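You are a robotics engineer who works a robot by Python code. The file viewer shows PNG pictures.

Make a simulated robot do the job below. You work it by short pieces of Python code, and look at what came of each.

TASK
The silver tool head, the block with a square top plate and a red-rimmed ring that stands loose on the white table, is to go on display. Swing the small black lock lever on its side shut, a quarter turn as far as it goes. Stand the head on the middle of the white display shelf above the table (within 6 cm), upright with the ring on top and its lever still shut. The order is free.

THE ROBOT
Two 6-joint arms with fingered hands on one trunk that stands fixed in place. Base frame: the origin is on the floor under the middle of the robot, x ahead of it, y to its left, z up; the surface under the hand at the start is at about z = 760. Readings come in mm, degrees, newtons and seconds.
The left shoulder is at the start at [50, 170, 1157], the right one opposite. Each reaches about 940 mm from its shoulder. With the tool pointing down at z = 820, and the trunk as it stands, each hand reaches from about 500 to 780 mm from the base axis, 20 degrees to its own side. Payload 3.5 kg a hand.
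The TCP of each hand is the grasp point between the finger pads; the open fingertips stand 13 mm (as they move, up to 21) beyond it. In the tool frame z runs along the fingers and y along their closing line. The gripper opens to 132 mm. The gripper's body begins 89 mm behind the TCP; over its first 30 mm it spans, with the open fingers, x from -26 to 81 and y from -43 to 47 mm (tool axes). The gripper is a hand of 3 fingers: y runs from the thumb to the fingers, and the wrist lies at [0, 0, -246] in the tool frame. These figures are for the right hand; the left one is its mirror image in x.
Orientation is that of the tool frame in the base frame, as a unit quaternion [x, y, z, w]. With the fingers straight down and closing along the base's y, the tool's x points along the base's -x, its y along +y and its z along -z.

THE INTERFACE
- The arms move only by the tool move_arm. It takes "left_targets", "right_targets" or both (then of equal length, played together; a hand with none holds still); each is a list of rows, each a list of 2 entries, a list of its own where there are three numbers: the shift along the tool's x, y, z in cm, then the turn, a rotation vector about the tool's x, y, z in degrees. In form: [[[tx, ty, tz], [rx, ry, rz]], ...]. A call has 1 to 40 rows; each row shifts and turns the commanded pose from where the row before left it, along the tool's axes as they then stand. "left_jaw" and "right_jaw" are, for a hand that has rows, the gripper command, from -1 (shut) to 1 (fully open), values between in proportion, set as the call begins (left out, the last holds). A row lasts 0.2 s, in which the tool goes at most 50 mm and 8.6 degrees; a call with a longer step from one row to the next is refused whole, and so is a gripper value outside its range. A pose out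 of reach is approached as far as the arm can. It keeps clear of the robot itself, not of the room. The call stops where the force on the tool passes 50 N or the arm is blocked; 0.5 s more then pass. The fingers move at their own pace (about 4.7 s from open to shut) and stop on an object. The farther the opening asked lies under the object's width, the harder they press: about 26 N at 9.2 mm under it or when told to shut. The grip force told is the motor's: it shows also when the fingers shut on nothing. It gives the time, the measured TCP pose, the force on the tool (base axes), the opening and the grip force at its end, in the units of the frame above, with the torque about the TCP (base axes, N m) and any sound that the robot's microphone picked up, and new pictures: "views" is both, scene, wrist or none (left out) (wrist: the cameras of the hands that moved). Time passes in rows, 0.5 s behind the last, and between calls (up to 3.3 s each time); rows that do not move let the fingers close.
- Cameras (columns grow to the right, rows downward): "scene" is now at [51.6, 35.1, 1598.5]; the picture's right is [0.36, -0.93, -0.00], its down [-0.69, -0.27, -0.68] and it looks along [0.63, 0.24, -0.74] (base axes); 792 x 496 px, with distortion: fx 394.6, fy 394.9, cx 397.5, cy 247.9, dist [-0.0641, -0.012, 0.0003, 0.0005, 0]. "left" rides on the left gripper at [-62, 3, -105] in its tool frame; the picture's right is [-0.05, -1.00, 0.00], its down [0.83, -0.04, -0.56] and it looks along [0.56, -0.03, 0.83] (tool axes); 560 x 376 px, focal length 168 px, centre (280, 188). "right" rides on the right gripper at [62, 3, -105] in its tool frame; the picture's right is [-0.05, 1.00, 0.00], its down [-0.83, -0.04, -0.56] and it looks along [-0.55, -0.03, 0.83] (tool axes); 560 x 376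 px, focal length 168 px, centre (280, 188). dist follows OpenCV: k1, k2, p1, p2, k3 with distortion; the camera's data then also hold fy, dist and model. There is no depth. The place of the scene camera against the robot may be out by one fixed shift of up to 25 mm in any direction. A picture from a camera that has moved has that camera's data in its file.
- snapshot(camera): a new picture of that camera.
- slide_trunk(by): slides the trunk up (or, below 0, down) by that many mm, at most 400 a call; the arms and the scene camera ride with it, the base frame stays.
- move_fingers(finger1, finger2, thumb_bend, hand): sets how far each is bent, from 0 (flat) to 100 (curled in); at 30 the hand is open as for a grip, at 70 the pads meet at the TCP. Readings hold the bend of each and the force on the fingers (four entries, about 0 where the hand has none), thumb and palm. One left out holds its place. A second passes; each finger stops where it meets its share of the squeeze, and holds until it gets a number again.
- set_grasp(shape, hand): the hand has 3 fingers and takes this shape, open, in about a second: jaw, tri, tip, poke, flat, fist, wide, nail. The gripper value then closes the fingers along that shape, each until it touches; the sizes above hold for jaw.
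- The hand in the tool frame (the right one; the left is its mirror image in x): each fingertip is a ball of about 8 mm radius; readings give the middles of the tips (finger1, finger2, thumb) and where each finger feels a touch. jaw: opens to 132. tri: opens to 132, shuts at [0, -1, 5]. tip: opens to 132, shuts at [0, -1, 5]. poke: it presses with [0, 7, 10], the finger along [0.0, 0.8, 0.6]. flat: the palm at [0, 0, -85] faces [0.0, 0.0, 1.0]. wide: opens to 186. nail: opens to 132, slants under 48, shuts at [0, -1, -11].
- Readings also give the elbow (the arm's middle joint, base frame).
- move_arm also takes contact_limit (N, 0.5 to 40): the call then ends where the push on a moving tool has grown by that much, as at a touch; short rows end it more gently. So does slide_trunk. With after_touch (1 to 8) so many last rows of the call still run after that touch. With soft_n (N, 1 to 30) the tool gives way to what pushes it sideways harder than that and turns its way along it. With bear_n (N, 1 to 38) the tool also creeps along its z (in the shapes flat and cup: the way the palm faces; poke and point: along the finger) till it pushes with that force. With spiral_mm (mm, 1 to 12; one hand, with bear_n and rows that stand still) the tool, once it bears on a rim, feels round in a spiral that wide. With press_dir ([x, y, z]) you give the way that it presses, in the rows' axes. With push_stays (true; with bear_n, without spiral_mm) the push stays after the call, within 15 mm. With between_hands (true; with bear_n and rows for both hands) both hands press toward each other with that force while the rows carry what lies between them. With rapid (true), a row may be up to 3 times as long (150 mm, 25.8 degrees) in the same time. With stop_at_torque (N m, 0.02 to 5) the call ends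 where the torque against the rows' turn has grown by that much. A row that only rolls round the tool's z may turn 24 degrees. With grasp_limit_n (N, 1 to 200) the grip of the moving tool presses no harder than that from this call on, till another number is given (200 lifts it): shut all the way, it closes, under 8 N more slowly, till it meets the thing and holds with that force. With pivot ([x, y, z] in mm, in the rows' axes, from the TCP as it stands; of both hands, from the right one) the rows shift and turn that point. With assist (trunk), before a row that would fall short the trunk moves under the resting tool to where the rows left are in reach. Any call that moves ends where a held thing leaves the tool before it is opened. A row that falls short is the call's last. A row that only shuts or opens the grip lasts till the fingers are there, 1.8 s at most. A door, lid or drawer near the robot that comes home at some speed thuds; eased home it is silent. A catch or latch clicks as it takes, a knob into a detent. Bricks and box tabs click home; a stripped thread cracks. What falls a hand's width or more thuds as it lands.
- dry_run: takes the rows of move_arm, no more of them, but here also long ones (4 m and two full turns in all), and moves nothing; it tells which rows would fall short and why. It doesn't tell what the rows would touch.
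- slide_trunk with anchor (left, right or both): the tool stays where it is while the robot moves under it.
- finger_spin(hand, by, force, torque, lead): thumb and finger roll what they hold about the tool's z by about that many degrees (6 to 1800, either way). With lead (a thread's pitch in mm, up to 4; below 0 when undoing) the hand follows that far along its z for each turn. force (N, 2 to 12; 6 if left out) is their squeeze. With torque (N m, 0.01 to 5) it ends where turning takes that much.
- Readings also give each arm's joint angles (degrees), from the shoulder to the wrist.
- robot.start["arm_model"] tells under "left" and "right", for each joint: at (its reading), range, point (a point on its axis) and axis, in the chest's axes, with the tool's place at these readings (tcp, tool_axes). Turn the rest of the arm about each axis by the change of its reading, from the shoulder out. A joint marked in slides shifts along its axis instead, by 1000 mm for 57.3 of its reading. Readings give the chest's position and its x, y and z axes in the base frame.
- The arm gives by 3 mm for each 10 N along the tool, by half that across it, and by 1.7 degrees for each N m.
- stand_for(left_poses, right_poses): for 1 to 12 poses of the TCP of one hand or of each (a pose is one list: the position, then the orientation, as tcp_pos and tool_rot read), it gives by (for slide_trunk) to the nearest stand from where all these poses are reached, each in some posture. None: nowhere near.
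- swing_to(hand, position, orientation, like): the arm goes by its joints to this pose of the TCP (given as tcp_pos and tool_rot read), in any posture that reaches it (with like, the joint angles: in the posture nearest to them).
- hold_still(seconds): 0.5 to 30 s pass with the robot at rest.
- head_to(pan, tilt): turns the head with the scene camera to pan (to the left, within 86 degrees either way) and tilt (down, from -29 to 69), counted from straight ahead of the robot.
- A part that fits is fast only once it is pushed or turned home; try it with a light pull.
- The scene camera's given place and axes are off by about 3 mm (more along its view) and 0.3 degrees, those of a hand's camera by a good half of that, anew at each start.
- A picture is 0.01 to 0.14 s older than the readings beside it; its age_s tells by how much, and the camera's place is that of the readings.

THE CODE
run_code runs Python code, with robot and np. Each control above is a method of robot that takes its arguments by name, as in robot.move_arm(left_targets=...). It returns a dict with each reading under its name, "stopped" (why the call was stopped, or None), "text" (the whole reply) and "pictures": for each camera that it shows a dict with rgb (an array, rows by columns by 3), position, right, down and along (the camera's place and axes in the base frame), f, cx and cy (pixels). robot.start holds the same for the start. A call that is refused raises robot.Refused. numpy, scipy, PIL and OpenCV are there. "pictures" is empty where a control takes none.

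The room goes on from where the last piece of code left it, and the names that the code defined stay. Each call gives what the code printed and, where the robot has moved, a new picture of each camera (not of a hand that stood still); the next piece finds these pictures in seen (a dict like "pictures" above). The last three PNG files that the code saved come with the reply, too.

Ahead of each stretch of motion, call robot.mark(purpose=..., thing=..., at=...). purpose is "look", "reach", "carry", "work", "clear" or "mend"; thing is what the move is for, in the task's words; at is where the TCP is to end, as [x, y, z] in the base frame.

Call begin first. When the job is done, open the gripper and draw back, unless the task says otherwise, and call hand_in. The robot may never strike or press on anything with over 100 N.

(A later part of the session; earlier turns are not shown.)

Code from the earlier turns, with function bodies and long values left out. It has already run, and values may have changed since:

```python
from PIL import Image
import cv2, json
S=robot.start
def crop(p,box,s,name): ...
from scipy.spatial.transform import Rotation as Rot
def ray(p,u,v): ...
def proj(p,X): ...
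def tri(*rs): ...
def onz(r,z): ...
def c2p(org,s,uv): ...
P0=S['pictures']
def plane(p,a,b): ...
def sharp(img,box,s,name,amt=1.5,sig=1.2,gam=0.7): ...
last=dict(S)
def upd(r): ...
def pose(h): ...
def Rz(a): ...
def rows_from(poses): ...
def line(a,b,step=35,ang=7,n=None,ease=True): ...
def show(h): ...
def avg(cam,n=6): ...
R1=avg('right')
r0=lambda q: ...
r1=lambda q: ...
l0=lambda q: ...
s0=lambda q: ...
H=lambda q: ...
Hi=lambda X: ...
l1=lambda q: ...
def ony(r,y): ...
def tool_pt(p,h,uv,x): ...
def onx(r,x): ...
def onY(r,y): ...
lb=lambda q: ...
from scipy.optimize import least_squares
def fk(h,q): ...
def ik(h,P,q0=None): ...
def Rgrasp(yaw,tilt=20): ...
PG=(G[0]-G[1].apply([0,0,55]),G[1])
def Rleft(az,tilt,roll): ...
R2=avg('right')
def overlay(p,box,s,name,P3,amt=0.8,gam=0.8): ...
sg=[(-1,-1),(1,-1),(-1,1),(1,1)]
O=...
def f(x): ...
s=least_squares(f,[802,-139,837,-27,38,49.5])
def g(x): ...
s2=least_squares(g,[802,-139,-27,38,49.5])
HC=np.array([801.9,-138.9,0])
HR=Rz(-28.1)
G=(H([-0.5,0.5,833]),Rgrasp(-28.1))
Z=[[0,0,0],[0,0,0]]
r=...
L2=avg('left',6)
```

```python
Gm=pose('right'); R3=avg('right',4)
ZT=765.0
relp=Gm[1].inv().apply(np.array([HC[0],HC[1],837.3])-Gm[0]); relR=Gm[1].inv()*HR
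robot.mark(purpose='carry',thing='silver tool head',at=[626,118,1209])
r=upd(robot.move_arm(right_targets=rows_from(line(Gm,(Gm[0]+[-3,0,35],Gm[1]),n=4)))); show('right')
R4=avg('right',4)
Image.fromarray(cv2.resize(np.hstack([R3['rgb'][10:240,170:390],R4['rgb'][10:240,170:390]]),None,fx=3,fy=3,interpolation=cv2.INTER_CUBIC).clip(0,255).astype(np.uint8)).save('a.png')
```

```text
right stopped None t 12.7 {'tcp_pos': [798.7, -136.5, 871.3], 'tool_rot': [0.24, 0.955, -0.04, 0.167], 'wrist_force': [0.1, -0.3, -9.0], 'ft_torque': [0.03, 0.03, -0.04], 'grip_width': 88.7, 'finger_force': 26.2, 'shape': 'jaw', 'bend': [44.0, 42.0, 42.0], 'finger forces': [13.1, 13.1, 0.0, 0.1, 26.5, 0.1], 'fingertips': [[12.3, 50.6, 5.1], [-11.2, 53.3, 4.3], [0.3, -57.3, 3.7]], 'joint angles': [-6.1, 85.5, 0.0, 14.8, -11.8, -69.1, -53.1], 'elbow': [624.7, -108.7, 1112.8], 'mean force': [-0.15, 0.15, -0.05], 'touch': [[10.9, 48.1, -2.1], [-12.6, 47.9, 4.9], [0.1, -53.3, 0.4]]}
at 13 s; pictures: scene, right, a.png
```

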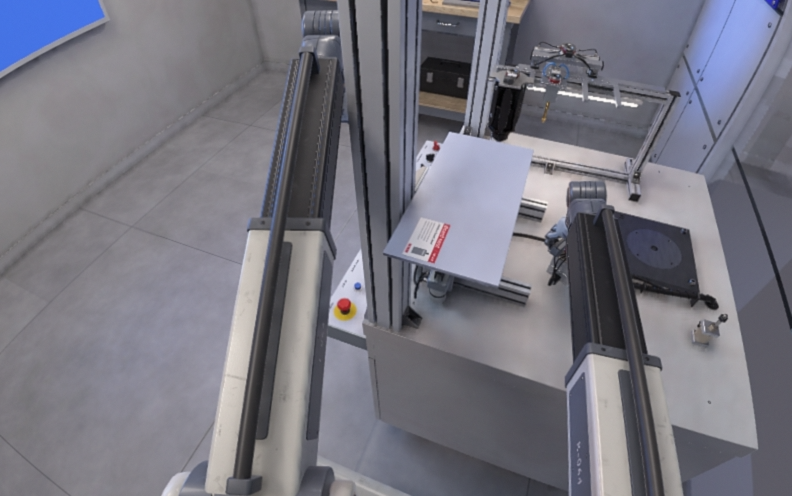

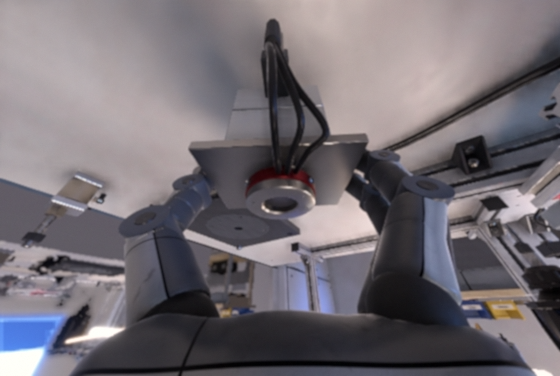

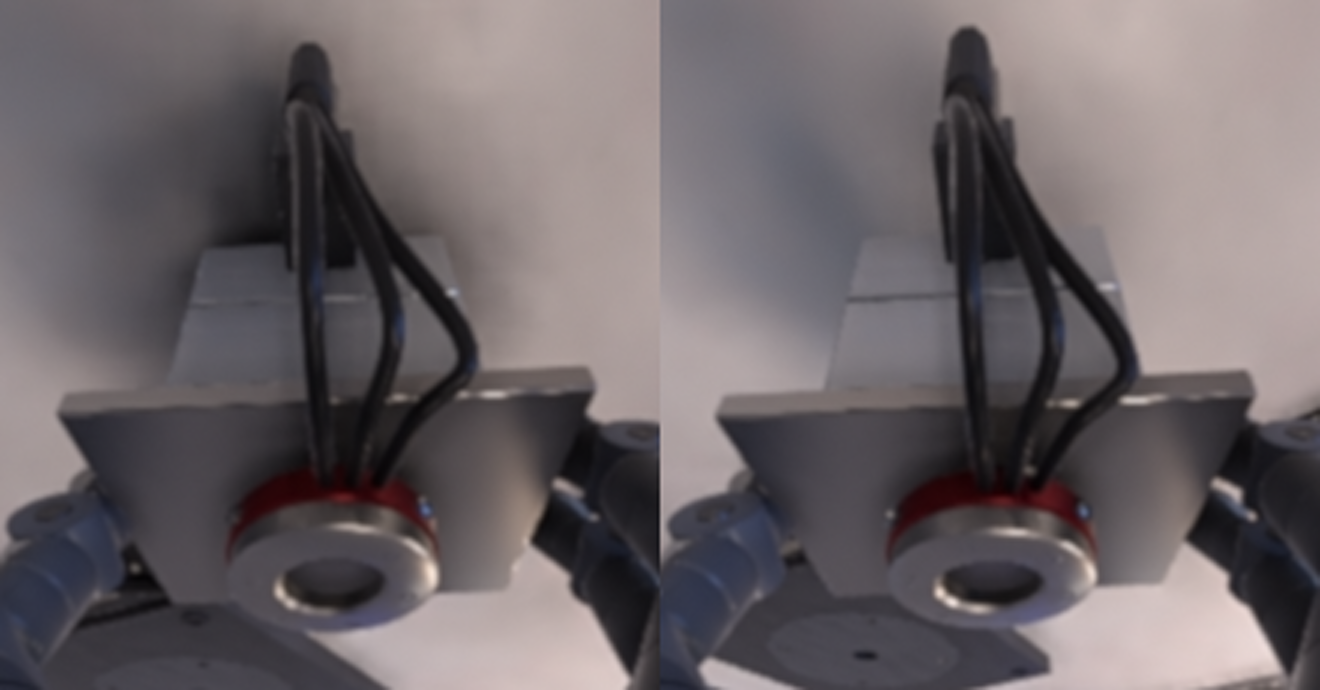

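```python
r=upd(robot.hold_still(seconds=1.5)); show('right')
R5=avg('right',4)
def shift(a,b,box):
    x0,y0,x1,y1=box
    A=cv2.cvtColor(a['rgb'].astype(np.float32),cv2.COLOR_RGB2GRAY);B=cv2.cvtColor(b['rgb'].astype(np.float32),cv2.COLOR_RGB2GRAY)
    k=5;T=cv2.resize(A[y0:y1,x0:x1],None,fx=k,fy=k,interpolation=cv2.INTER_CUBIC);I=cv2.resize(B[y0-8:y1+8,x0-8:x1+8],None,fx=k,fy=k,interpolation=cv2.INTER_CUBIC)
    m=cv2.matchTemplate(I,T,cv2.TM_CCOEFF_NORMED);_,v,_,l=cv2.minMaxLoc(m);return (np.array(l)/k-8,round(v,2))
for a,b in((R3,R4),(R4,R5)): print([shift(a,b,bx) for bx in[(258,12,290,60),(240,165,322,222),(300,110,335,150)]])
sharp(R5['rgb'],(170,70,390,230),5,'a.png',amt=.8,gam=.7)
```

```text
right stopped None t 14.2 {'tcp_pos': [798.9, -136.6, 871.2], 'tool_rot': [0.24, 0.955, -0.041, 0.169], 'wrist_force': [0.4, -0.6, -9.0], 'ft_torque': [-0.02, 0.02, 0.06], 'grip_width': 88.7, 'finger_force': 26.2, 'shape': 'jaw', 'bend': [44.0, 42.0, 42.0], 'finger forces': [13.2, 13.2, 0.0, 0.0, 26.5, 0.0], 'fingertips': [[12.3, 50.6, 5.1], [-11.2, 53.3, 4.3], [0.3, -57.3, 3.7]], 'joint angles': [-6.1, 85.5, 0.0, 14.8, -11.8, -69.1, -53.1], 'elbow': [624.7, -108.7, 1112.8], 'mean force': [0.08, 0.11, -8.97], 'touch': [[11.2, 48.1, -1.6], [-12.2, 48.3, 4.5], [0.8, -52.1, 0.4]]}
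[(array([ 0.2, -4.4]), 0.94), (array([-0.2,  0. ]), 0.94), (array([-0.2,  2.2]), 0.92)]
[(array([0. , 0.2]), 1.0), (array([0., 0.]), 1.0), (array([ 0. , -0.2]), 0.99)]
at 14 s; pictures: scene, a.png
```

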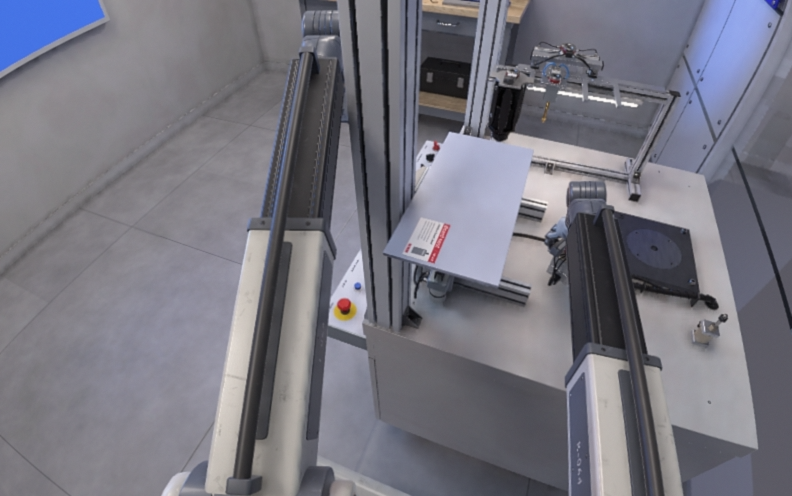

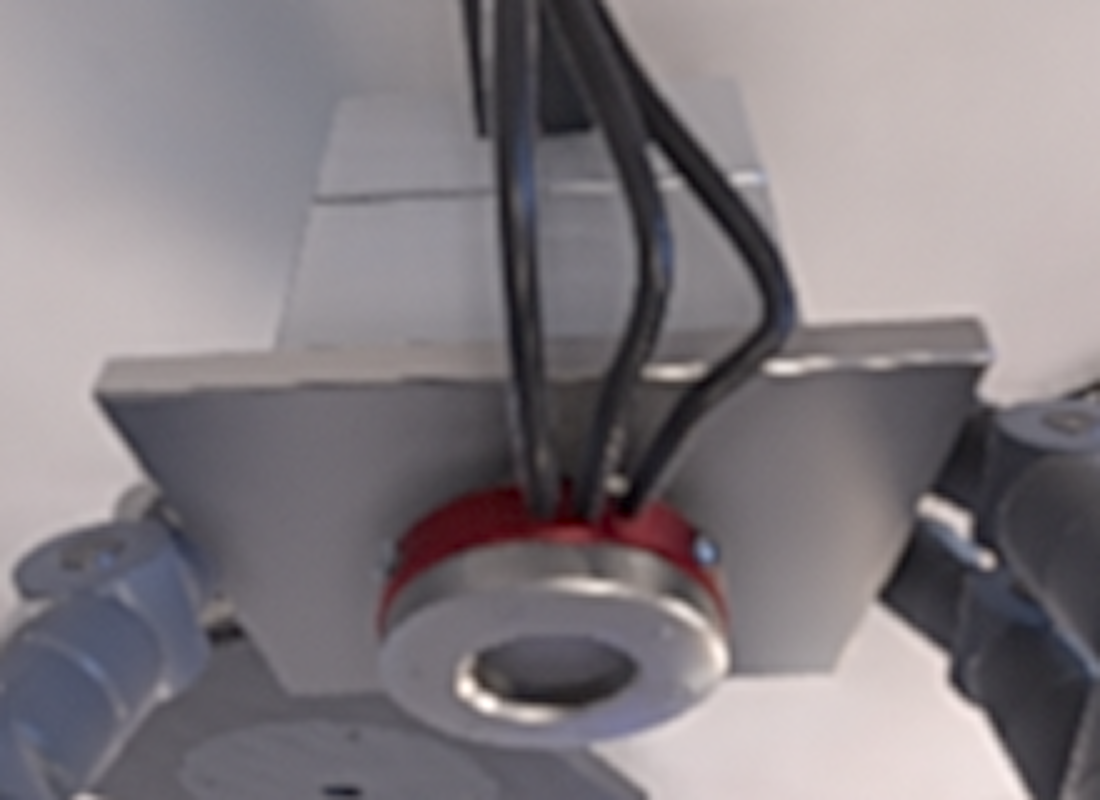

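```python
# scene camera shift from known points
known=[(H([a*36.5,b*49.2,837.3]),c2p((520,225),10,q)) for (a,b),q in zip(sg,[(590,570),(735,405),(243,343),(405,195)])]
known.append((np.array([600.7,200.7,762]),c2p((320,170),5,(470,665))))
t0=np.array(S['right_tcp_pos']);Q0=Rot.from_quat(S['right_tool_rot'])
known.append((t0+Q0.apply(S['right_fingertips'][0]),c2p((340,0),3,(713,674))))
def f(x):
    p=dict(P0['scene']);p['position']=p['position']+x
    return np.r_[np.concatenate([proj(p,X)[0]-uv for X,uv in known]),x/15]
s=least_squares(f,[0,0,0]);print('scene shift',s.x,s.fun); SS=s.x
Sc=dict(P0['scene']);Sc['position']=Sc['position']+SS
X,e=tri(ray(Sc,*c2p((340,0),3,(580,450))),ray(P0['right'],*c2p((480,280),8,(450,393))));print(X,e)
cs=np.array([onz(ray(Sc,*c2p((340,0),3,a)),X[2]) for a in [(131,760),(476,857),(580,450),(329,396)]]);print(cs,cs.mean(0))
# head in hand
def inhand(p,uv):
    def f(x): return (proj(p,[Rot.from_euler('ZYX',x[3:],degrees=True).apply([a*36,b*49.3,0])+x[:3] for a,b in sg])-uv).ravel()
    s=least_squares(f,np.r_[pose('right')[0],-10,0,0]); return s.x,s.fun
print(inhand(R5,[c2p((170,70),5,q) for q in [(95,394),(288,695),(992,360),(834,671)]]))
print(inhand(R3,[c2p((170,10),3,q) for q in [(58,413),(175,604),(596,391),(507,589)]]))
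from scipy.interpolate import CubicSpline
def spline(a,vias,b,n,rs=lambda s:s):
    P=np.array([a[0],*vias,b[0]],float); d=np.r_[0,np.cumsum(np.linalg.norm(np.diff(P,axis=0),axis=1))]
    c=CubicSpline(d/d[-1],P,bc_type='natural'); rv=(a[1].inv()*b[1]).as_rotvec()
    t=np.linspace(0,1,n+1); t=0.15*t+0.85*(3*t**2-2*t**3)
    return [(c(s),a[1]*Rot.from_rotvec(rv*rs(s))) for s in t]
A=(np.array([626,118,1232.]),Rgrasp(10,22.5))
path=spline(pose('right'),[(765,-132,1070),(725,-100,1230),(675,5,1268)],A,28)
q=None
for P in path[::2]:
    q=ik('right',P,q); print(P[0],q,fk('right',q)[2][5])
print(robot.dry_run(right_targets=rows_from(path))['text'])
```

```text
scene shift [  1.   -2.  -12.3] [-1.4 -0.1 -0.3  1.2 -0.3 -0.6 -0.3  0.4  0.1 -1.   1.7  0.1  0.1 -0.1
 -0.8]
[ 792.    21.3 1135.9] [1.0962031432427566, 1.0962031432432038]
[[ 420.   198.  1135.9]
 [ 421.8   20.9 1135.9]
 [ 789.9   21.6 1135.9]
 [ 792.2  199.3 1135.9]] [ 606.   110.  1135.9]
(array([ 800.7, -138.6,  872.6,  -29. ,    2.5,   -0.1]), array([ 0.1,  0.3, -0. , -0.4,  0.2, -0.4, -0.4,  0.5]))
(array([ 802.4, -139.5,  838.5,  -28.1,   -0.2,    0.4]), array([ 0.2,  0.5, -0.1, -0.6,  0.2, -0.6, -0.6,  0.7]))
[ 798.9 -136.6  871.2] [ -6.3  85.4   0.   14.9 -11.8 -69.  -52.9] [ 724.2  -97.4 1102.7]
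[ 796.6 -136.1  884.8] [ -6.2  86.6   0.   14.6 -11.5 -69.9 -54. ] [ 721.   -98.  1116.2]
[ 791.9 -135.2  911.7] [ -6.2  88.8   0.   14.2 -10.9 -71.6 -56.3] [ 714.8  -99.3 1142.9]
[ 785.4 -134.   949.8] [ -6.1  92.1   0.   13.7 -10.  -74.2 -59.5] [ 706.2 -101.3 1180.8]
[ 777.2 -132.8  997.8] [ -6.   96.3   0.   13.3  -8.9 -77.7 -63.4] [ 695.6 -104.2 1228.5]
[ 767.6 -132.1 1054.6] [ -5.7 101.4   0.   13.1  -7.6 -82.  -67.8] [ 683.5 -108.2 1284.9]
[ 756.6 -131.5 1118.7] [ -5.4 107.2   0.   13.2  -6.2 -87.  -72.4] [ 670.1 -112.9 1348.7]
[ 742.7 -123.8 1182. ] [ -5.7 112.8   0.   13.6  -5.1 -92.1 -76.2] [ 654.2 -110.9 1411.6]
[ 723.9  -98.  1232.1] [ -7.9 117.4   0.   13.9  -4.6 -96.3 -78.2] [ 633.7  -90.9 1461.3]
[ 700.   -50.6 1260.4] [-12.4 120.2   0.   13.8  -5.  -98.9 -77.8] [ 608.6  -49.2 1489.3]
[ 676.2    2.3 1268.1] [-17.7 121.3   0.   13.4  -5.8 -99.9 -76.3] [ 584.    -1.5 1496.5]
[ 656.6   47.2 1260.9] [-22.3 121.    0.   12.9  -6.5 -99.6 -74.9] [ 563.9   38.6 1489.1]
[ 641.6   81.8 1248.5] [-25.8 120.    0.   12.5  -7.  -98.6 -73.9] [ 548.8   69.5 1476.4]
[ 631.2  105.8 1237.7] [-28.3 119.2   0.   12.2  -7.3 -97.7 -73.2] [ 538.4   90.8 1465.5]
[ 626.  118. 1232.] [-29.5 118.7   0.   12.1  -7.4 -97.3 -72.8] [ 533.1  101.6 1459.6]
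every row is in reach
right fingertips at the last pose, as now bent (base frame): [[608.0, 165.0, 1220.0], [629.0, 172.0, 1229.0], [637.0, 61.0, 1226.0]]
at 14 s; pictures: scene
```

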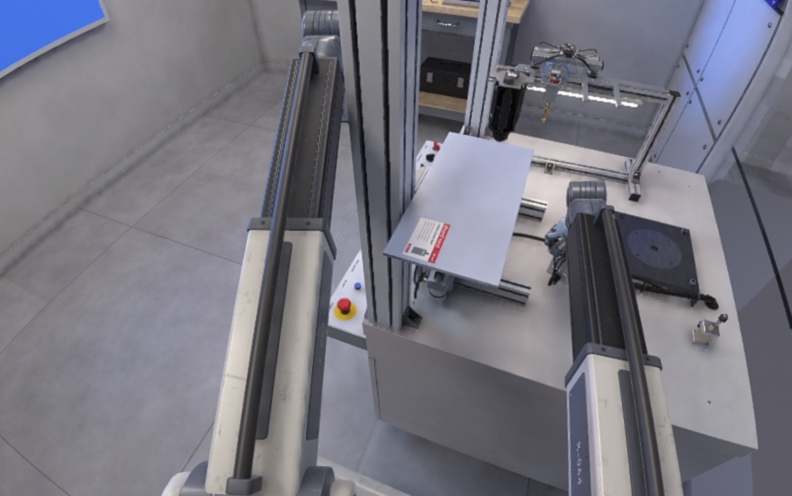

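```python
robot.mark(purpose='look',thing='white display shelf',at=pose('right')[0].tolist())
r=upd(robot.head_to(pan=10,tilt=22)); print(r['stopped'])
```

```text
None
at 16 s; pictures: scene
```

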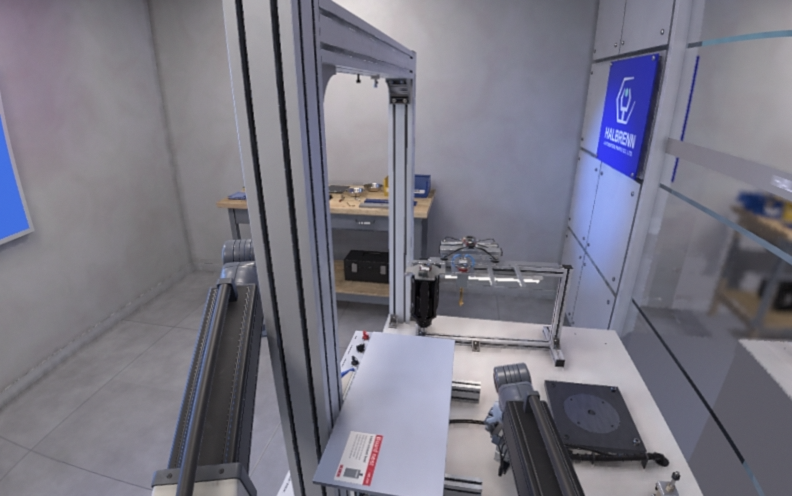

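```python
A=(np.array([618,114,1228.]),Rgrasp(10,22.5))
path=spline(pose('right'),[(765,-132,1070),(722,-100,1228),(670,5,1264)],A,29)
robot.mark(purpose='carry',thing='silver tool head',at=[618,114,1209])
r=upd(robot.move_arm(right_targets=rows_from(path))); show('right')
R6=avg('right',4); print([shift(R5,R6,bx) for bx in[(258,12,290,60),(240,165,322,222),(300,110,335,150)]])
S2=avg('scene',4); sharp(S2['rgb'],(290,250,520,496),4,'a.png',amt=.5,gam=.9)
```

```text
right stopped None t 22.3 {'tcp_pos': [616.0, 113.4, 1225.4], 'tool_rot': [-0.084, 0.978, 0.016, 0.192], 'wrist_force': [-0.2, -0.6, -8.5], 'ft_torque': [0.0, 0.01, 0.0], 'grip_width': 88.6, 'finger_force': 25.8, 'shape': 'jaw', 'bend': [44.0, 42.0, 42.0], 'finger forces': [13.1, 13.1, 0.0, 0.0, 26.5, 0.0], 'fingertips': [[12.3, 50.6, 5.1], [-11.2, 53.3, 4.3], [0.3, -57.3, 3.7]], 'joint angles': [-29.4, 118.7, 0.0, 11.4, -7.4, -97.6, -72.9], 'elbow': [445.1, 50.7, 1406.9], 'mean force': [0.08, 0.11, -8.97], 'touch': [[11.3, 48.0, -2.1], [-12.0, 48.2, 4.6], [0.4, -52.2, -0.6]]}
[(array([ 0.4, -1. ]), 0.91), (array([-8. , -2.6]), 0.5), (array([-1.4, -5.2]), 0.63)]
at 22 s; pictures: scene, right, a.png
```

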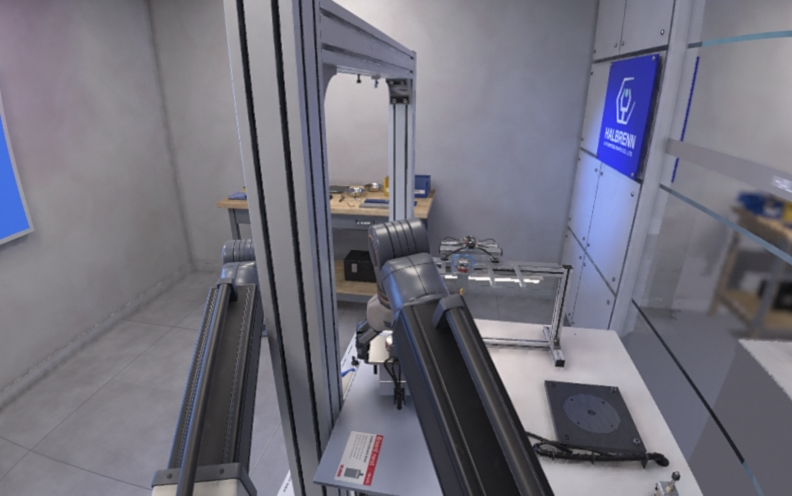

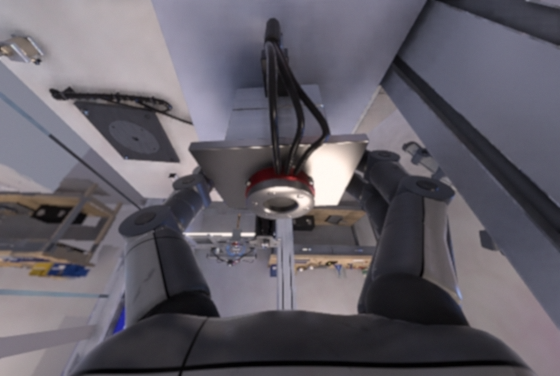

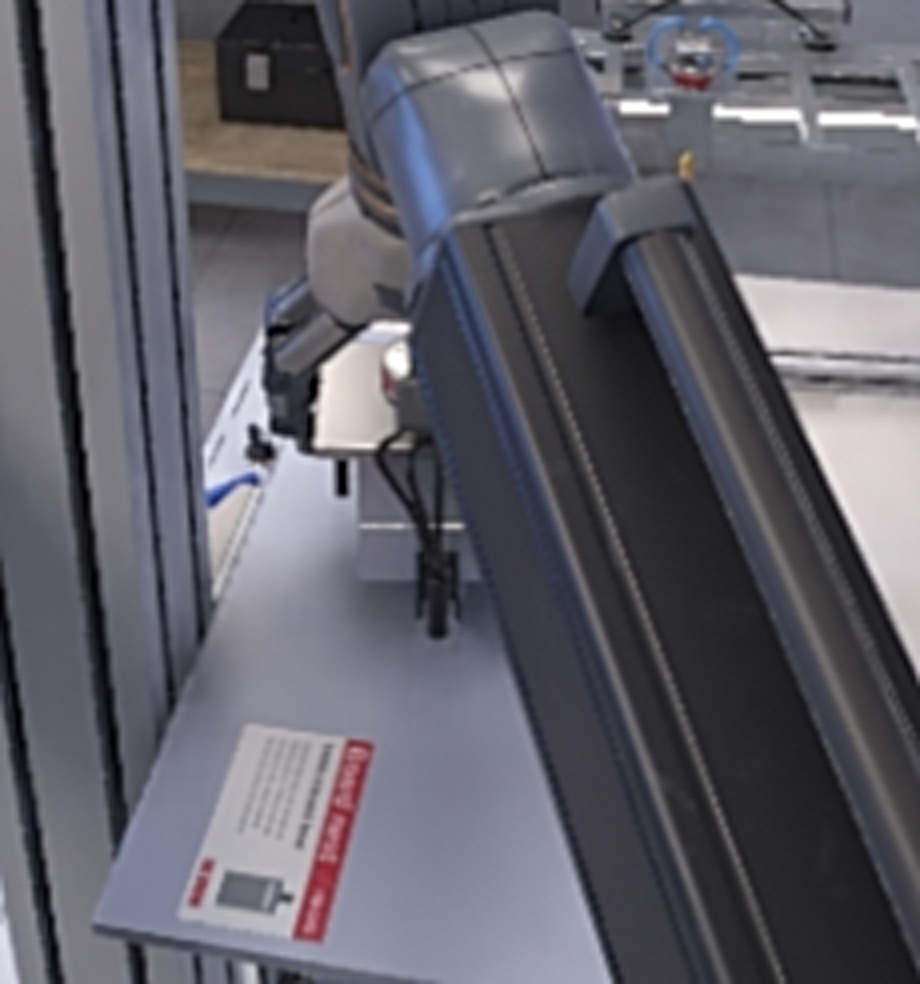

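```python
p,R=pose('right')
robot.mark(purpose='carry',thing='silver tool head',at=[616,113,1207])
zs=[0,4,8,11,13,15,16.5,18,19.5,21,22.5,24,25.5,27]
r=upd(robot.move_arm(right_targets=rows_from([(p-[0,0,z],R) for z in zs]),contact_limit=6)); show('right')
R7=avg('right',4); sharp(R7['rgb'],(170,70,390,230),5,'a.png',amt=.8,gam=.7)
S3=avg('scene',6); sharp(S3['rgb'],(330,310,430,430),9,'b.png',amt=.5,gam=.9)
```

```text
right stopped stopped in row 7 (right hand): the force on the tool changed by as much as was asked; the commanded pose now lies on the row's line, as far along as the tool got t 24.3 {'tcp_pos': [617.0, 111.2, 1212.4], 'tool_rot': [-0.084, 0.978, 0.016, 0.192], 'wrist_force': [-0.5, 0.4, -4.8], 'ft_torque': [0.04, 0.02, 0.0], 'grip_width': 88.6, 'finger_force': 25.6, 'shape': 'jaw', 'bend': [44.0, 42.0, 42.0], 'finger forces': [12.8, 13.5, 0.1, 0.0, 26.3, 0.0], 'fingertips': [[12.3, 50.6, 5.1], [-12.5, 53.6, 5.2], [0.3, -57.3, 3.7]], 'joint angles': [-29.3, 117.7, 0.0, 11.1, -7.3, -96.6, -72.9], 'elbow': [448.5, 52.8, 1400.2], 'mean force': [0.08, 0.11, -8.97], 'touch': [[11.2, 47.9, -1.4], [-11.6, 48.2, 4.7], [0.4, -52.1, -0.2]]}
at 24 s; pictures: scene, right, a.png, b.png
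```

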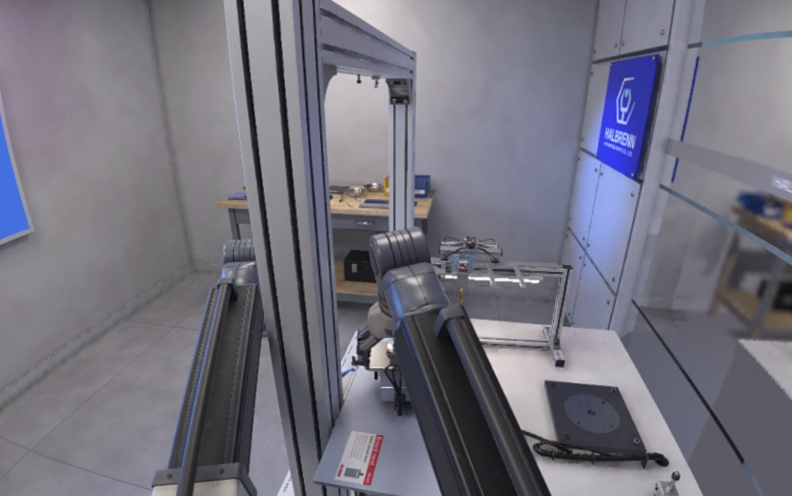

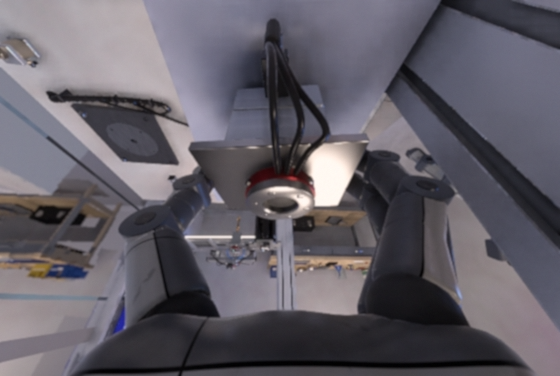

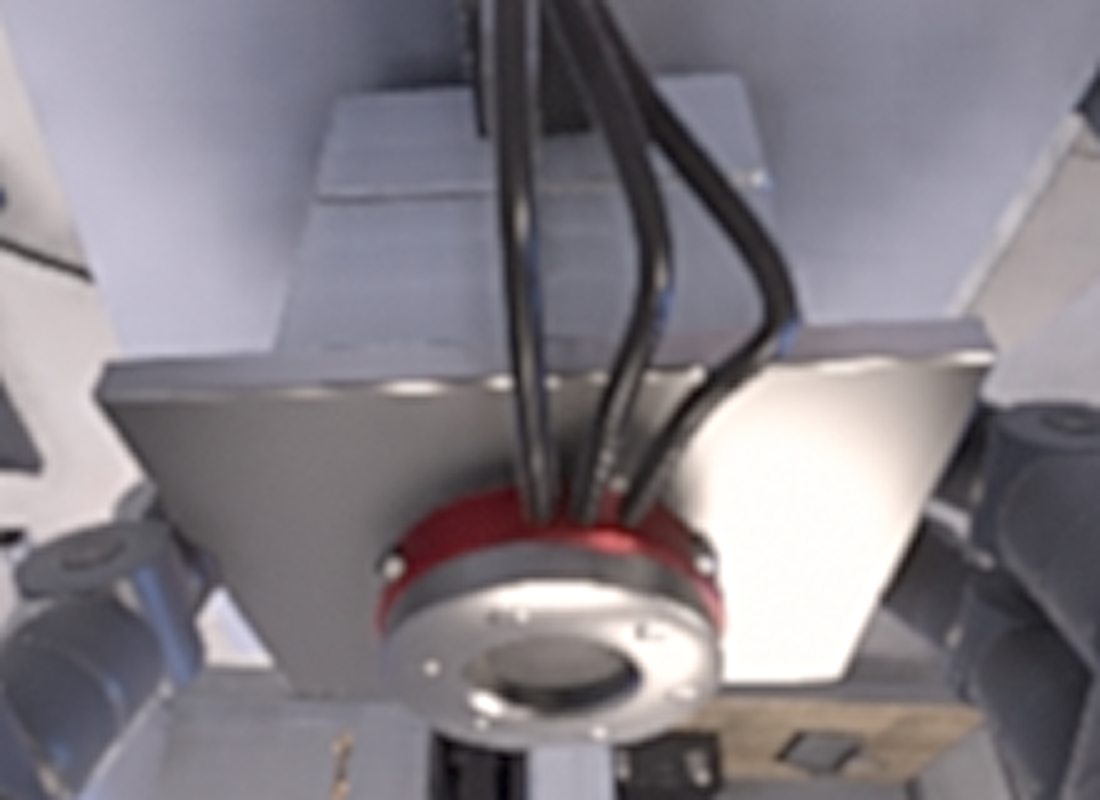

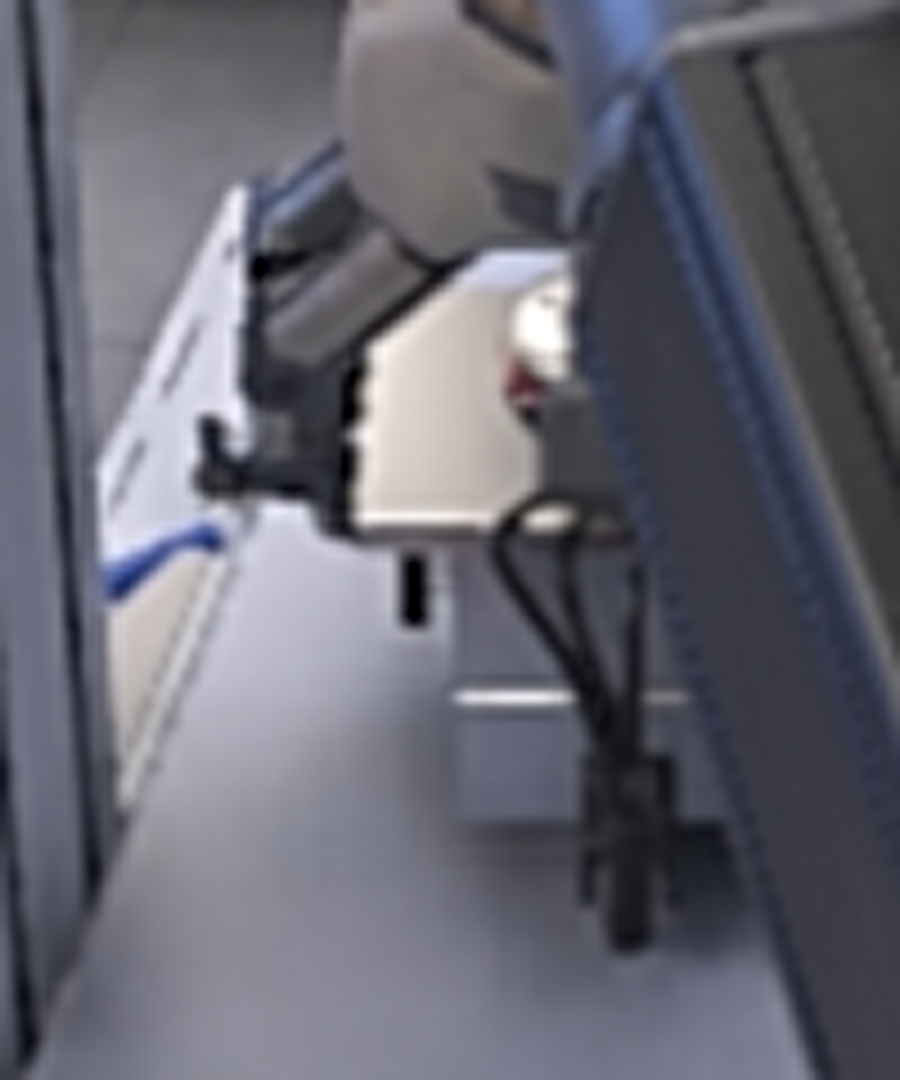

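```python
x,e=inhand(R7,[c2p((170,70),5,q) for q in [(95,397),(290,698),(994,363),(836,678)]]);print(x,e)
HC=np.array([x[0]-0.4,x[1]+0.4,0]);HR=Rz(x[3]);ZP=x[2]-1.0;ZS=ZP-76
S3c=dict(S3);S3c['position']=S3['position']+SS
s3=lambda q: ray(S3c,*c2p((330,310),9,q))
print('plate NL',Hi(onz(s3((355,522)),ZP)),'foot',Hi(onz(s3((459,822)),ZS)),'bar',Hi(onz(s3((630,945)),ZS+8)),'lever tip',[Hi(onz(s3((415,628)),ZS+z)) for z in (2,6,10)])
r7=lambda q: ray(R7,*c2p((170,70),5,q))
print('feet',Hi(onz(r7((338,95)),ZS)),Hi(onz(r7((738,73)),ZS)))
for uv in [(440,2),(402,64),(387,92),(143,0),(188,120)]: print('shelf edge',onz(ray(R7,*uv),ZS))
boxes={'post':([505,195,760],[590,287,1800]),'bracket':([588,195,1010],[680,285,1132]),'shelf':([420,20,1090],[795,203,ZS])}
def hand_pts(w):
    s=[((x,w,5),8) for x in(-12,12)]+[((0,-w,4),8)]
    s+=[((x,w-3,-21),11) for x in(-12,12)]+[((0,-w+3,-18),11)]
    s+=[((x,58,-51),14) for x in(-12,12)]+[((0,-57,-49),14)]
    s+=[((x,y,z),20) for x in(-8,8) for y in(-27,27) for z in(-100,-125)]+[((-62,3,-105),25),((0,0,-160),35),((0,0,-200),35),((0,0,-246),45)]
    return np.array([a for a,b in s],float),np.array([b for a,b in s])
def clear(P,w=66):
    c,rr=hand_pts(w);X=P[0]+P[1].apply(c)
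    return {k:round(float((np.linalg.norm(np.maximum(0,np.maximum(lo-X,X-hi)),axis=1)-rr).min())) for k,(lo,hi) in boxes.items()}
TH=np.array([0.3,-66,3.7]); RL=Rleft(-80,10,10)
def LP(xh,yh,h,R=None):
    R=RL if R is None else R
    return (H([xh,yh,ZS+h])-R.apply(TH),R)
for hp in [(46,80,30),(42,46,16),(-4,46,32)]:
    P=LP(*hp);print(hp,P[0],ik('left',P,[21,95,0,14,70,-100,-10]),clear(P))
PL=LP(46,80,30)
q0=ik('left',pose('left'));q1=ik('left',PL,[21,95,0,14,70,-100,-10])
n=20;t=np.linspace(0,1,n+1);t=0.4*t+0.6*(3*t**2-2*t**3)
lpath=[]
for s in t:
    w=np.array([1-(1-s)**1.5,s**1.6,s,s,s,s,s]);q=q0+(q1-q0)*w;P=fk('left',q)[:2];lpath.append(P);print(q,P[0],clear(P,72))
print(robot.dry_run(left_targets=rows_from(lpath))['text'])
```

```text
[ 619.5  112.5 1215.7    9.4   -0.2    0.2] [ 0.1  0.3 -0.1 -0.3  0.1 -0.3 -0.1  0.3]
plate NL [ -31.4   46.9 1214.7] foot [ -25.5   29.7 1138.7] bar [ -64.3   -3.2 1146.7] lever tip [array([  26.9,   41.1, 1140.7]), array([  22.3,   40.8, 1144.7]), array([  17.6,   40.4, 1148.7])]
feet [ -30.8  -33.6 1138.7] [ -31.    32.8 1138.7]
shelf edge [ 529.8  199.9 1138.7]
shelf edge [ 561.9  200.1 1138.7]
shelf edge [ 582.3  202.1 1138.7]
shelf edge [ 550.3   24.5 1138.7]
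shelf edge [ 629.1   25.  1138.7]
(46, 80, 30) [ 715.1  212.2 1180.9] [  24.2   95.5    0.    15.2   81.1 -104.9   -6.9] {'post': 47, 'bracket': 29, 'shelf': 22}
(42, 46, 16) [ 716.7  178.  1166.9] [  21.5   94.4    0.    14.5   80.7 -102.1   -7.5] {'post': 49, 'bracket': 18, 'shelf': 8}
(-4, 46, 32) [ 671.3  170.5 1182.9] [  22.4   96.2    0.    12.    81.1 -103.2   -5.9] {'post': 3, 'bracket': 35, 'shelf': 24}
[  19.9  108.1    0.    14.1    0.1 -108.3   88. ] [ 645.3  386.9 1118.6] {'post': 70, 'bracket': 25, 'shelf': 107}
[  20.1  108.1    0.    14.1    2.  -108.2   85.7] [ 648.2  381.2 1118.5] {'post': 69, 'bracket': 19, 'shelf': 101}
[  20.3  108.     0.    14.2    4.7 -108.1   82.6] [ 651.9  373.5 1118.3] {'post': 66, 'bracket': 10, 'shelf': 92}
[  20.6  107.8    0.    14.2    7.9 -107.9   78.9] [ 656.3  364.1 1118. ] {'post': 62, 'bracket': 0, 'shelf': 82}
[  20.8  107.6    0.    14.3   11.6 -107.8   74.5] [ 661.3  353.1 1117.8] {'post': 58, 'bracket': -8, 'shelf': 71}
[  21.1  107.2    0.    14.3   15.8 -107.6   69.6] [ 666.5  340.9 1118. ] {'post': 55, 'bracket': -8, 'shelf': 59}
[  21.4  106.8    0.    14.4   20.3 -107.4   64.3] [ 671.9  327.8 1118.8] {'post': 52, 'bracket': -4, 'shelf': 48}
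[  21.8  106.2    0.    14.5   25.1 -107.2   58.7] [ 677.3  314.  1120.3] {'post': 50, 'bracket': 1, 'shelf': 38}
[  22.1  105.6    0.    14.5   30.1 -107.    52.8] [ 682.5  300.1 1122.6] {'post': 48, 'bracket': 6, 'shelf': 29}
[  22.4  104.8    0.    14.6   35.3 -106.8   46.7] [ 687.4  286.3 1125.8] {'post': 46, 'bracket': 11, 'shelf': 22}
[  22.7  104.     0.    14.7   40.6 -106.6   40.6] [ 692.   273.2 1129.8] {'post': 44, 'bracket': 15, 'shelf': 18}
[  23.   103.1    0.    14.7   45.8 -106.4   34.4] [ 696.1  261.  1134.7] {'post': 41, 'bracket': 19, 'shelf': 17}
[  23.2  102.1    0.    14.8   51.  -106.2   28.3] [ 699.8  250.  1140.3] {'post': 39, 'bracket': 22, 'shelf': 17}
[  23.5  101.2    0.    14.9   56.  -106.    22.4] [ 703.   240.5 1146.2] {'post': 38, 'bracket': 24, 'shelf': 18}
[  23.7  100.2    0.    14.9   60.9 -105.8   16.8] [ 705.8  232.5 1152.4] {'post': 38, 'bracket': 26, 'shelf': 19}
[  23.8   99.2    0.    15.    65.4 -105.6   11.5] [ 708.2  226.1 1158.5] {'post': 38, 'bracket': 27, 'shelf': 20}
[  24.    98.3    0.    15.1   69.5 -105.4    6.6] [ 710.3  221.1 1164.4] {'post': 39, 'bracket': 27, 'shelf': 21}
[  24.1   97.4    0.    15.1   73.3 -105.2    2.3] [ 711.9  217.5 1169.7] {'post': 40, 'bracket': 28, 'shelf': 21}
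[  24.1   96.7    0.    15.2   76.5 -105.1   -1.5] [ 713.3  215.  1174.3] {'post': 41, 'bracket': 28, 'shelf': 21}
[  24.2   96.     0.    15.2   79.1 -105.    -4.6] [ 714.4  213.3 1178.1] {'post': 43, 'bracket': 28, 'shelf': 21}
[  24.2   95.5    0.    15.2   81.1 -104.9   -6.9] [ 715.1  212.2 1180.9] {'post': 44, 'bracket': 28, 'shelf': 21}
every row is in reach
left fingertips at the last pose, as now bent (base frame): [[785.0, 215.0, 1206.0], [788.0, 219.0, 1182.0], [641.0, 197.0, 1169.0]]
at 24 s; pictures: scene
```

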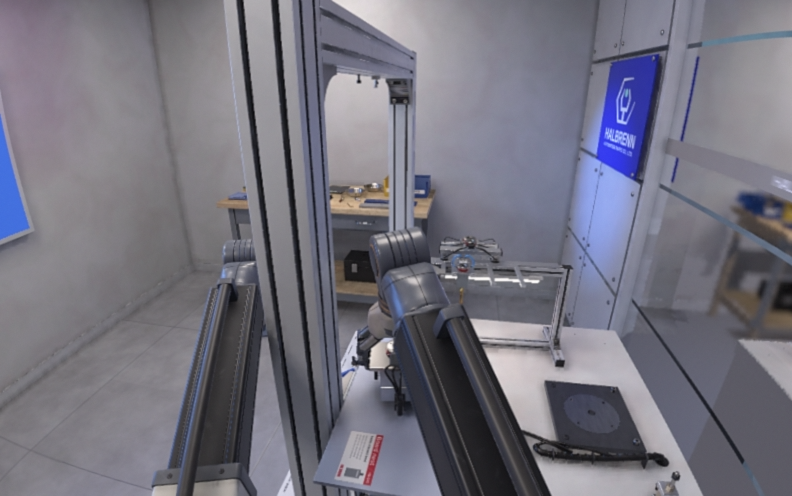

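```python
TH=np.array(last['left_fingertips'][2])
for hp,az in [((46,80,32),-78),((42,46,16),-79),((-4,46,32),-87)]:
    P=LP(*hp,R=Rleft(az,10,10));print(hp,P[0],ik('left',P,[21,95,0,14,70,-100,-10]),clear(P,75))
PL=LP(46,80,32,R=Rleft(-78,10,10))
q1=ik('left',PL,[21,95,0,14,70,-100,-10])
n=22;t=np.linspace(0,1,n+1);t=0.4*t+0.6*(3*t**2-2*t**3)
lpath=[]
for s in t:
    w=np.array([1-(1-s)**3,s**1.7,s,1-(1-s)**2,s**1.2,s,1-(1-s)**1.4]);q=q0+(q1-q0)*w;q[1]+=2.5*np.sin(np.pi*s)
    P=fk('left',q)[:2];lpath.append(P);print(q,P[0],clear(P,75))
rows=rows_from(lpath);print(max(np.linalg.norm(r[1]) for r in rows))
print(robot.dry_run(left_targets=rows)['text'])
```

```text
(46, 80, 32) [ 723.2  215.9 1184.6] [  24.4   95.8    0.    15.3   81.  -103.2   -6.3] {'post': 49, 'bracket': 31, 'shelf': 24}
(42, 46, 16) [ 725.1  180.5 1168.6] [  21.5   94.6    0.    14.7   80.7 -101.1   -7.3] {'post': 51, 'bracket': 18, 'shelf': 8}
(-4, 46, 32) [ 681.2  162.8 1184.6] [  20.7   96.     0.    14.    81.4 -108.5   -6.9] {'post': 14, 'bracket': 35, 'shelf': 24}
[  19.9  108.1    0.    14.1    0.1 -108.3   88. ] [ 645.3  386.9 1118.6] {'post': 70, 'bracket': 23, 'shelf': 104}
[  20.2  108.3    0.    14.2    0.9 -108.2   85.2] [ 646.7  387.2 1120.6] {'post': 70, 'bracket': 22, 'shelf': 104}
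[  20.6  108.5    0.    14.2    2.3 -108.    81.4] [ 649.1  386.  1122.9] {'post': 67, 'bracket': 19, 'shelf': 101}
[  21.   108.6    0.    14.3    4.3 -107.8   77. ] [ 652.2  383.4 1125.5] {'post': 64, 'bracket': 16, 'shelf': 98}
[  21.4  108.7    0.    14.4    6.7 -107.6   71.9] [ 656.2  379.2 1128.3] {'post': 59, 'bracket': 11, 'shelf': 93}
[  21.8  108.8    0.    14.5    9.7 -107.4   66.4] [ 660.9  373.3 1131.3] {'post': 55, 'bracket': 7, 'shelf': 88}
[  22.3  108.8    0.    14.6   13.1 -107.2   60.5] [ 666.2  365.6 1134.3] {'post': 50, 'bracket': 5, 'shelf': 82}
[  22.7  108.7    0.    14.7   17.  -106.9   54.3] [ 672.   356.2 1137.5] {'post': 46, 'bracket': 9, 'shelf': 76}
[  23.   108.4    0.    14.7   21.1 -106.6   48. ] [ 678.   345.3 1140.7] {'post': 42, 'bracket': 14, 'shelf': 69}
[  23.3  108.1    0.    14.8   25.6 -106.3   41.7] [ 684.1  333.1 1144. ] {'post': 40, 'bracket': 18, 'shelf': 64}
[  23.6  107.5    0.    14.9   30.4 -106.    35.5] [ 690.   320.  1147.3] {'post': 38, 'bracket': 21, 'shelf': 58}
[  23.8  106.9    0.    15.    35.3 -105.7   29.5] [ 695.6  306.2 1150.6] {'post': 37, 'bracket': 23, 'shelf': 52}
[  24.   106.     0.    15.    40.4 -105.4   23.7] [ 700.8  292.4 1154. ] {'post': 37, 'bracket': 25, 'shelf': 46}
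[  24.1  105.1    0.    15.1   45.5 -105.1   18.3] [ 705.4  278.8 1157.3] {'post': 37, 'bracket': 25, 'shelf': 40}
[  24.2  104.     0.    15.2   50.5 -104.8   13.3] [ 709.4  266.1 1160.8] {'post': 38, 'bracket': 26, 'shelf': 34}
[  24.3  102.8    0.    15.2   55.5 -104.5    8.9] [ 712.7  254.5 1164.3] {'post': 39, 'bracket': 26, 'shelf': 29}
[  24.3  101.6    0.    15.2   60.3 -104.3    4.9] [ 715.5  244.4 1167.8] {'post': 41, 'bracket': 26, 'shelf': 25}
[  24.4  100.4    0.    15.2   64.8 -104.     1.6] [ 717.8  235.8 1171.2] {'post': 43, 'bracket': 26, 'shelf': 22}
[  24.4   99.3    0.    15.3   69.1 -103.8   -1.1] [ 719.5  229.  1174.5] {'post': 44, 'bracket': 26, 'shelf': 21}
[  24.4   98.2    0.    15.3   72.9 -103.6   -3.3] [ 720.9  223.8 1177.6] {'post': 46, 'bracket': 27, 'shelf': 21}
[  24.4   97.3    0.    15.3   76.2 -103.4   -4.8] [ 722.   220.  1180.4] {'post': 47, 'bracket': 28, 'shelf': 22}
[  24.4   96.5    0.    15.3   78.9 -103.3   -5.8] [ 722.7  217.5 1182.8] {'post': 48, 'bracket': 30, 'shelf': 23}
[  24.4   95.8    0.    15.3   81.  -103.2   -6.3] [ 723.2  215.9 1184.6] {'post': 49, 'bracket': 31, 'shelf': 24}
8.435382748589305
every row is in reach
left fingertips at the last pose, as now bent (base frame): [[793.0, 221.0, 1209.0], [796.0, 226.0, 1186.0], [650.0, 198.0, 1172.0]]
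at 24 s; pictures: scene
```

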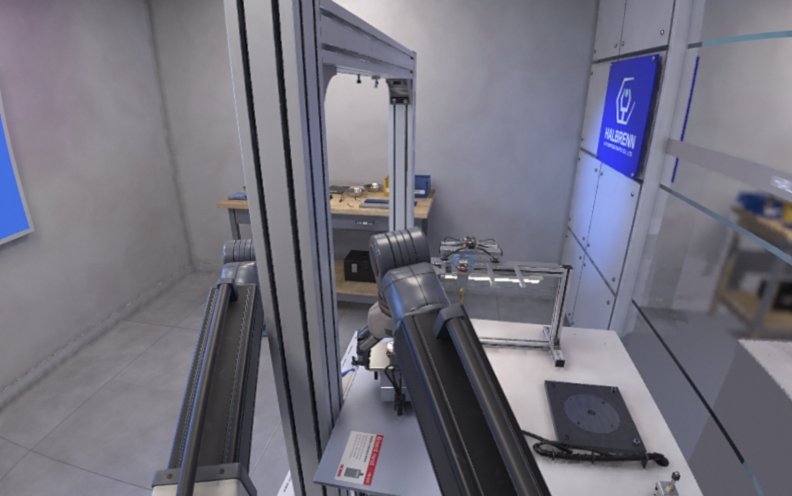

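```python
n=23;t=np.linspace(0,1,n+1);t=0.4*t+0.6*(3*t**2-2*t**3)
lpath=[]
for s in t:
    w=np.array([1-(1-s)**4,s**1.7,s,1-(1-s)**2,s**1.2,s,1-(1-s)**1.4]);q=q0+(q1-q0)*w;q[1]+=3.2*np.sin(np.pi*s**0.75);q[0]+=1.2*np.sin(np.pi*s**0.7)
    lpath.append(fk('left',q)[:2])
cl={k:min(clear(P,75)[k] for P in lpath) for k in boxes};print(cl)
rows=rows_from(lpath)
p,R=pose('right');rr=rows_from([(p-[0,0,min(i,3)*0.5],R) for i in range(n+1)])
d=robot.dry_run(left_targets=rows,right_targets=rr)['text'];print(d)
if min(cl.values())>=12 and d.startswith('every'):
    robot.mark(purpose='reach',thing='black lock lever',at=PL[0].tolist())
    r=upd(robot.move_arm(left_targets=rows,right_targets=rr));show('left');show('right')
    L3=avg('left',6);sharp(L3['rgb'],(300,90,560,330),4,'a.png',amt=0,gam=.75)
```

```text
{'post': 34, 'bracket': 23, 'shelf': 21}
every row is in reach
left fingertips at the last pose, as now bent (base frame): [[793.0, 220.0, 1209.0], [796.0, 225.0, 1186.0], [650.0, 198.0, 1172.0]]
right fingertips at the last pose, as now bent (base frame): [[600.0, 161.0, 1200.0], [621.0, 168.0, 1210.0], [629.0, 57.0, 1206.0]]
left stopped None t 30.1 {'tcp_pos': [720.4, 213.9, 1185.6], 'tool_rot': [0.533, 0.551, -0.36, 0.531], 'wrist_force': [0.2, -0.4, 0.3], 'ft_torque': [0.01, 0.0, 0.03], 'grip_width': 132.0, 'finger_force': 0.0, 'shape': 'jaw', 'bend': [30.0, 30.0, 30.0], 'finger forces': [0.0, 0.0, 0.0, 0.1, 0.1, 0.0], 'fingertips': [[-11.4, 74.2, 4.6], [11.5, 73.9, 5.1], [0.5, -74.9, 3.7]], 'joint angles': [24.4, 96.2, 0.0, 15.1, 81.0, -103.2, -6.0], 'elbow': [578.1, 409.5, 1221.3], 'mean force': [0.04, 0.06, -0.29]}
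right stopped None t 30.1 {'tcp_pos': [617.0, 111.7, 1212.4], 'tool_rot': [-0.084, 0.978, 0.015, 0.192], 'wrist_force': [-0.9, -0.4, -5.5], 'ft_torque': [-0.07, 0.02, -0.04], 'grip_width': 88.3, 'finger_force': 25.9, 'shape': 'jaw', 'bend': [44.0, 42.0, 42.0], 'finger forces': [12.9, 13.0, 0.1, 0.0, 26.8, 0.0], 'fingertips': [[12.3, 50.6, 5.1], [-11.8, 52.7, 4.6], [0.3, -57.3, 3.7]], 'joint angles': [-29.4, 117.7, 0.0, 11.1, -7.5, -96.6, -72.8], 'elbow': [445.8, 52.9, 1396.2], 'mean force': [0.08, 0.11, -8.97], 'touch': [[11.0, 47.9, -2.0], [-12.2, 47.1, 4.7], [0.1, -51.9, 0.5]]}
at 30 s; pictures: scene, left, a.png
```

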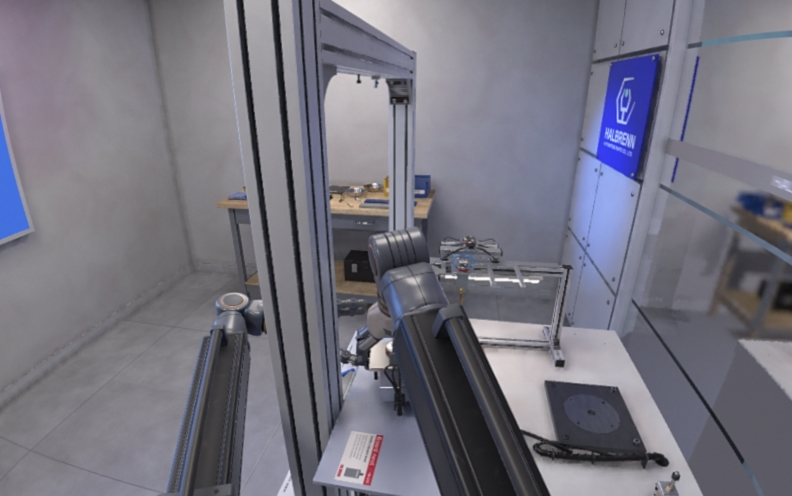

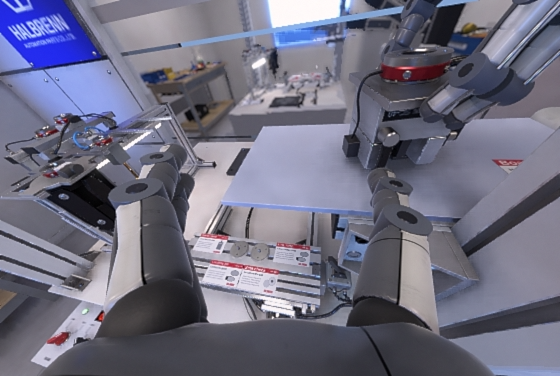

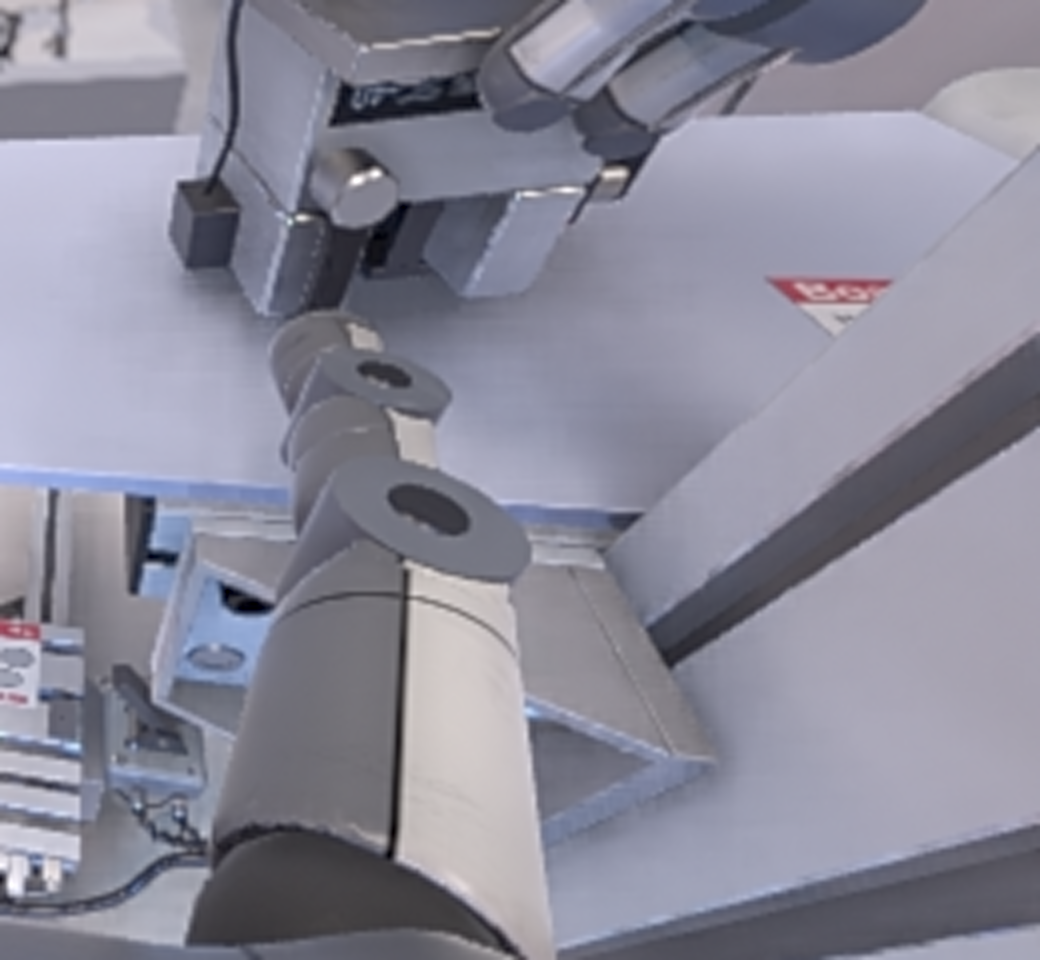

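```python
box=(335,70,465,190)
overlay(L3,box,9,'a.png',[H([36,49.3,ZP]),H([36,49.3,ZP-6]),H([30.5,33,ZS]),H([-30.5,33,ZS]),H([36,-49.3,ZP]),pose('left')[0]+pose('left')[1].apply(TH)],amt=0,gam=.7)
S4=avg('scene',6);S4['position']=S4['position']+SS
overlay(S4,(320,310,430,430),9,'b.png',[pose('left')[0]+pose('left')[1].apply(TH),H([-36,49.3,ZP]),H([-30.5,33,ZS])],amt=.5)
print(Hi(L3['position']),ZS,ZP,Hi(pose('left')[0]+pose('left')[1].apply(TH)))
```

```text
[ 104.9  175.5 1263.3] 1138.6517071543713 1214.6517071543713 [  42.8   78.7 1171.8]
at 30 s; pictures: a.png, b.png
```

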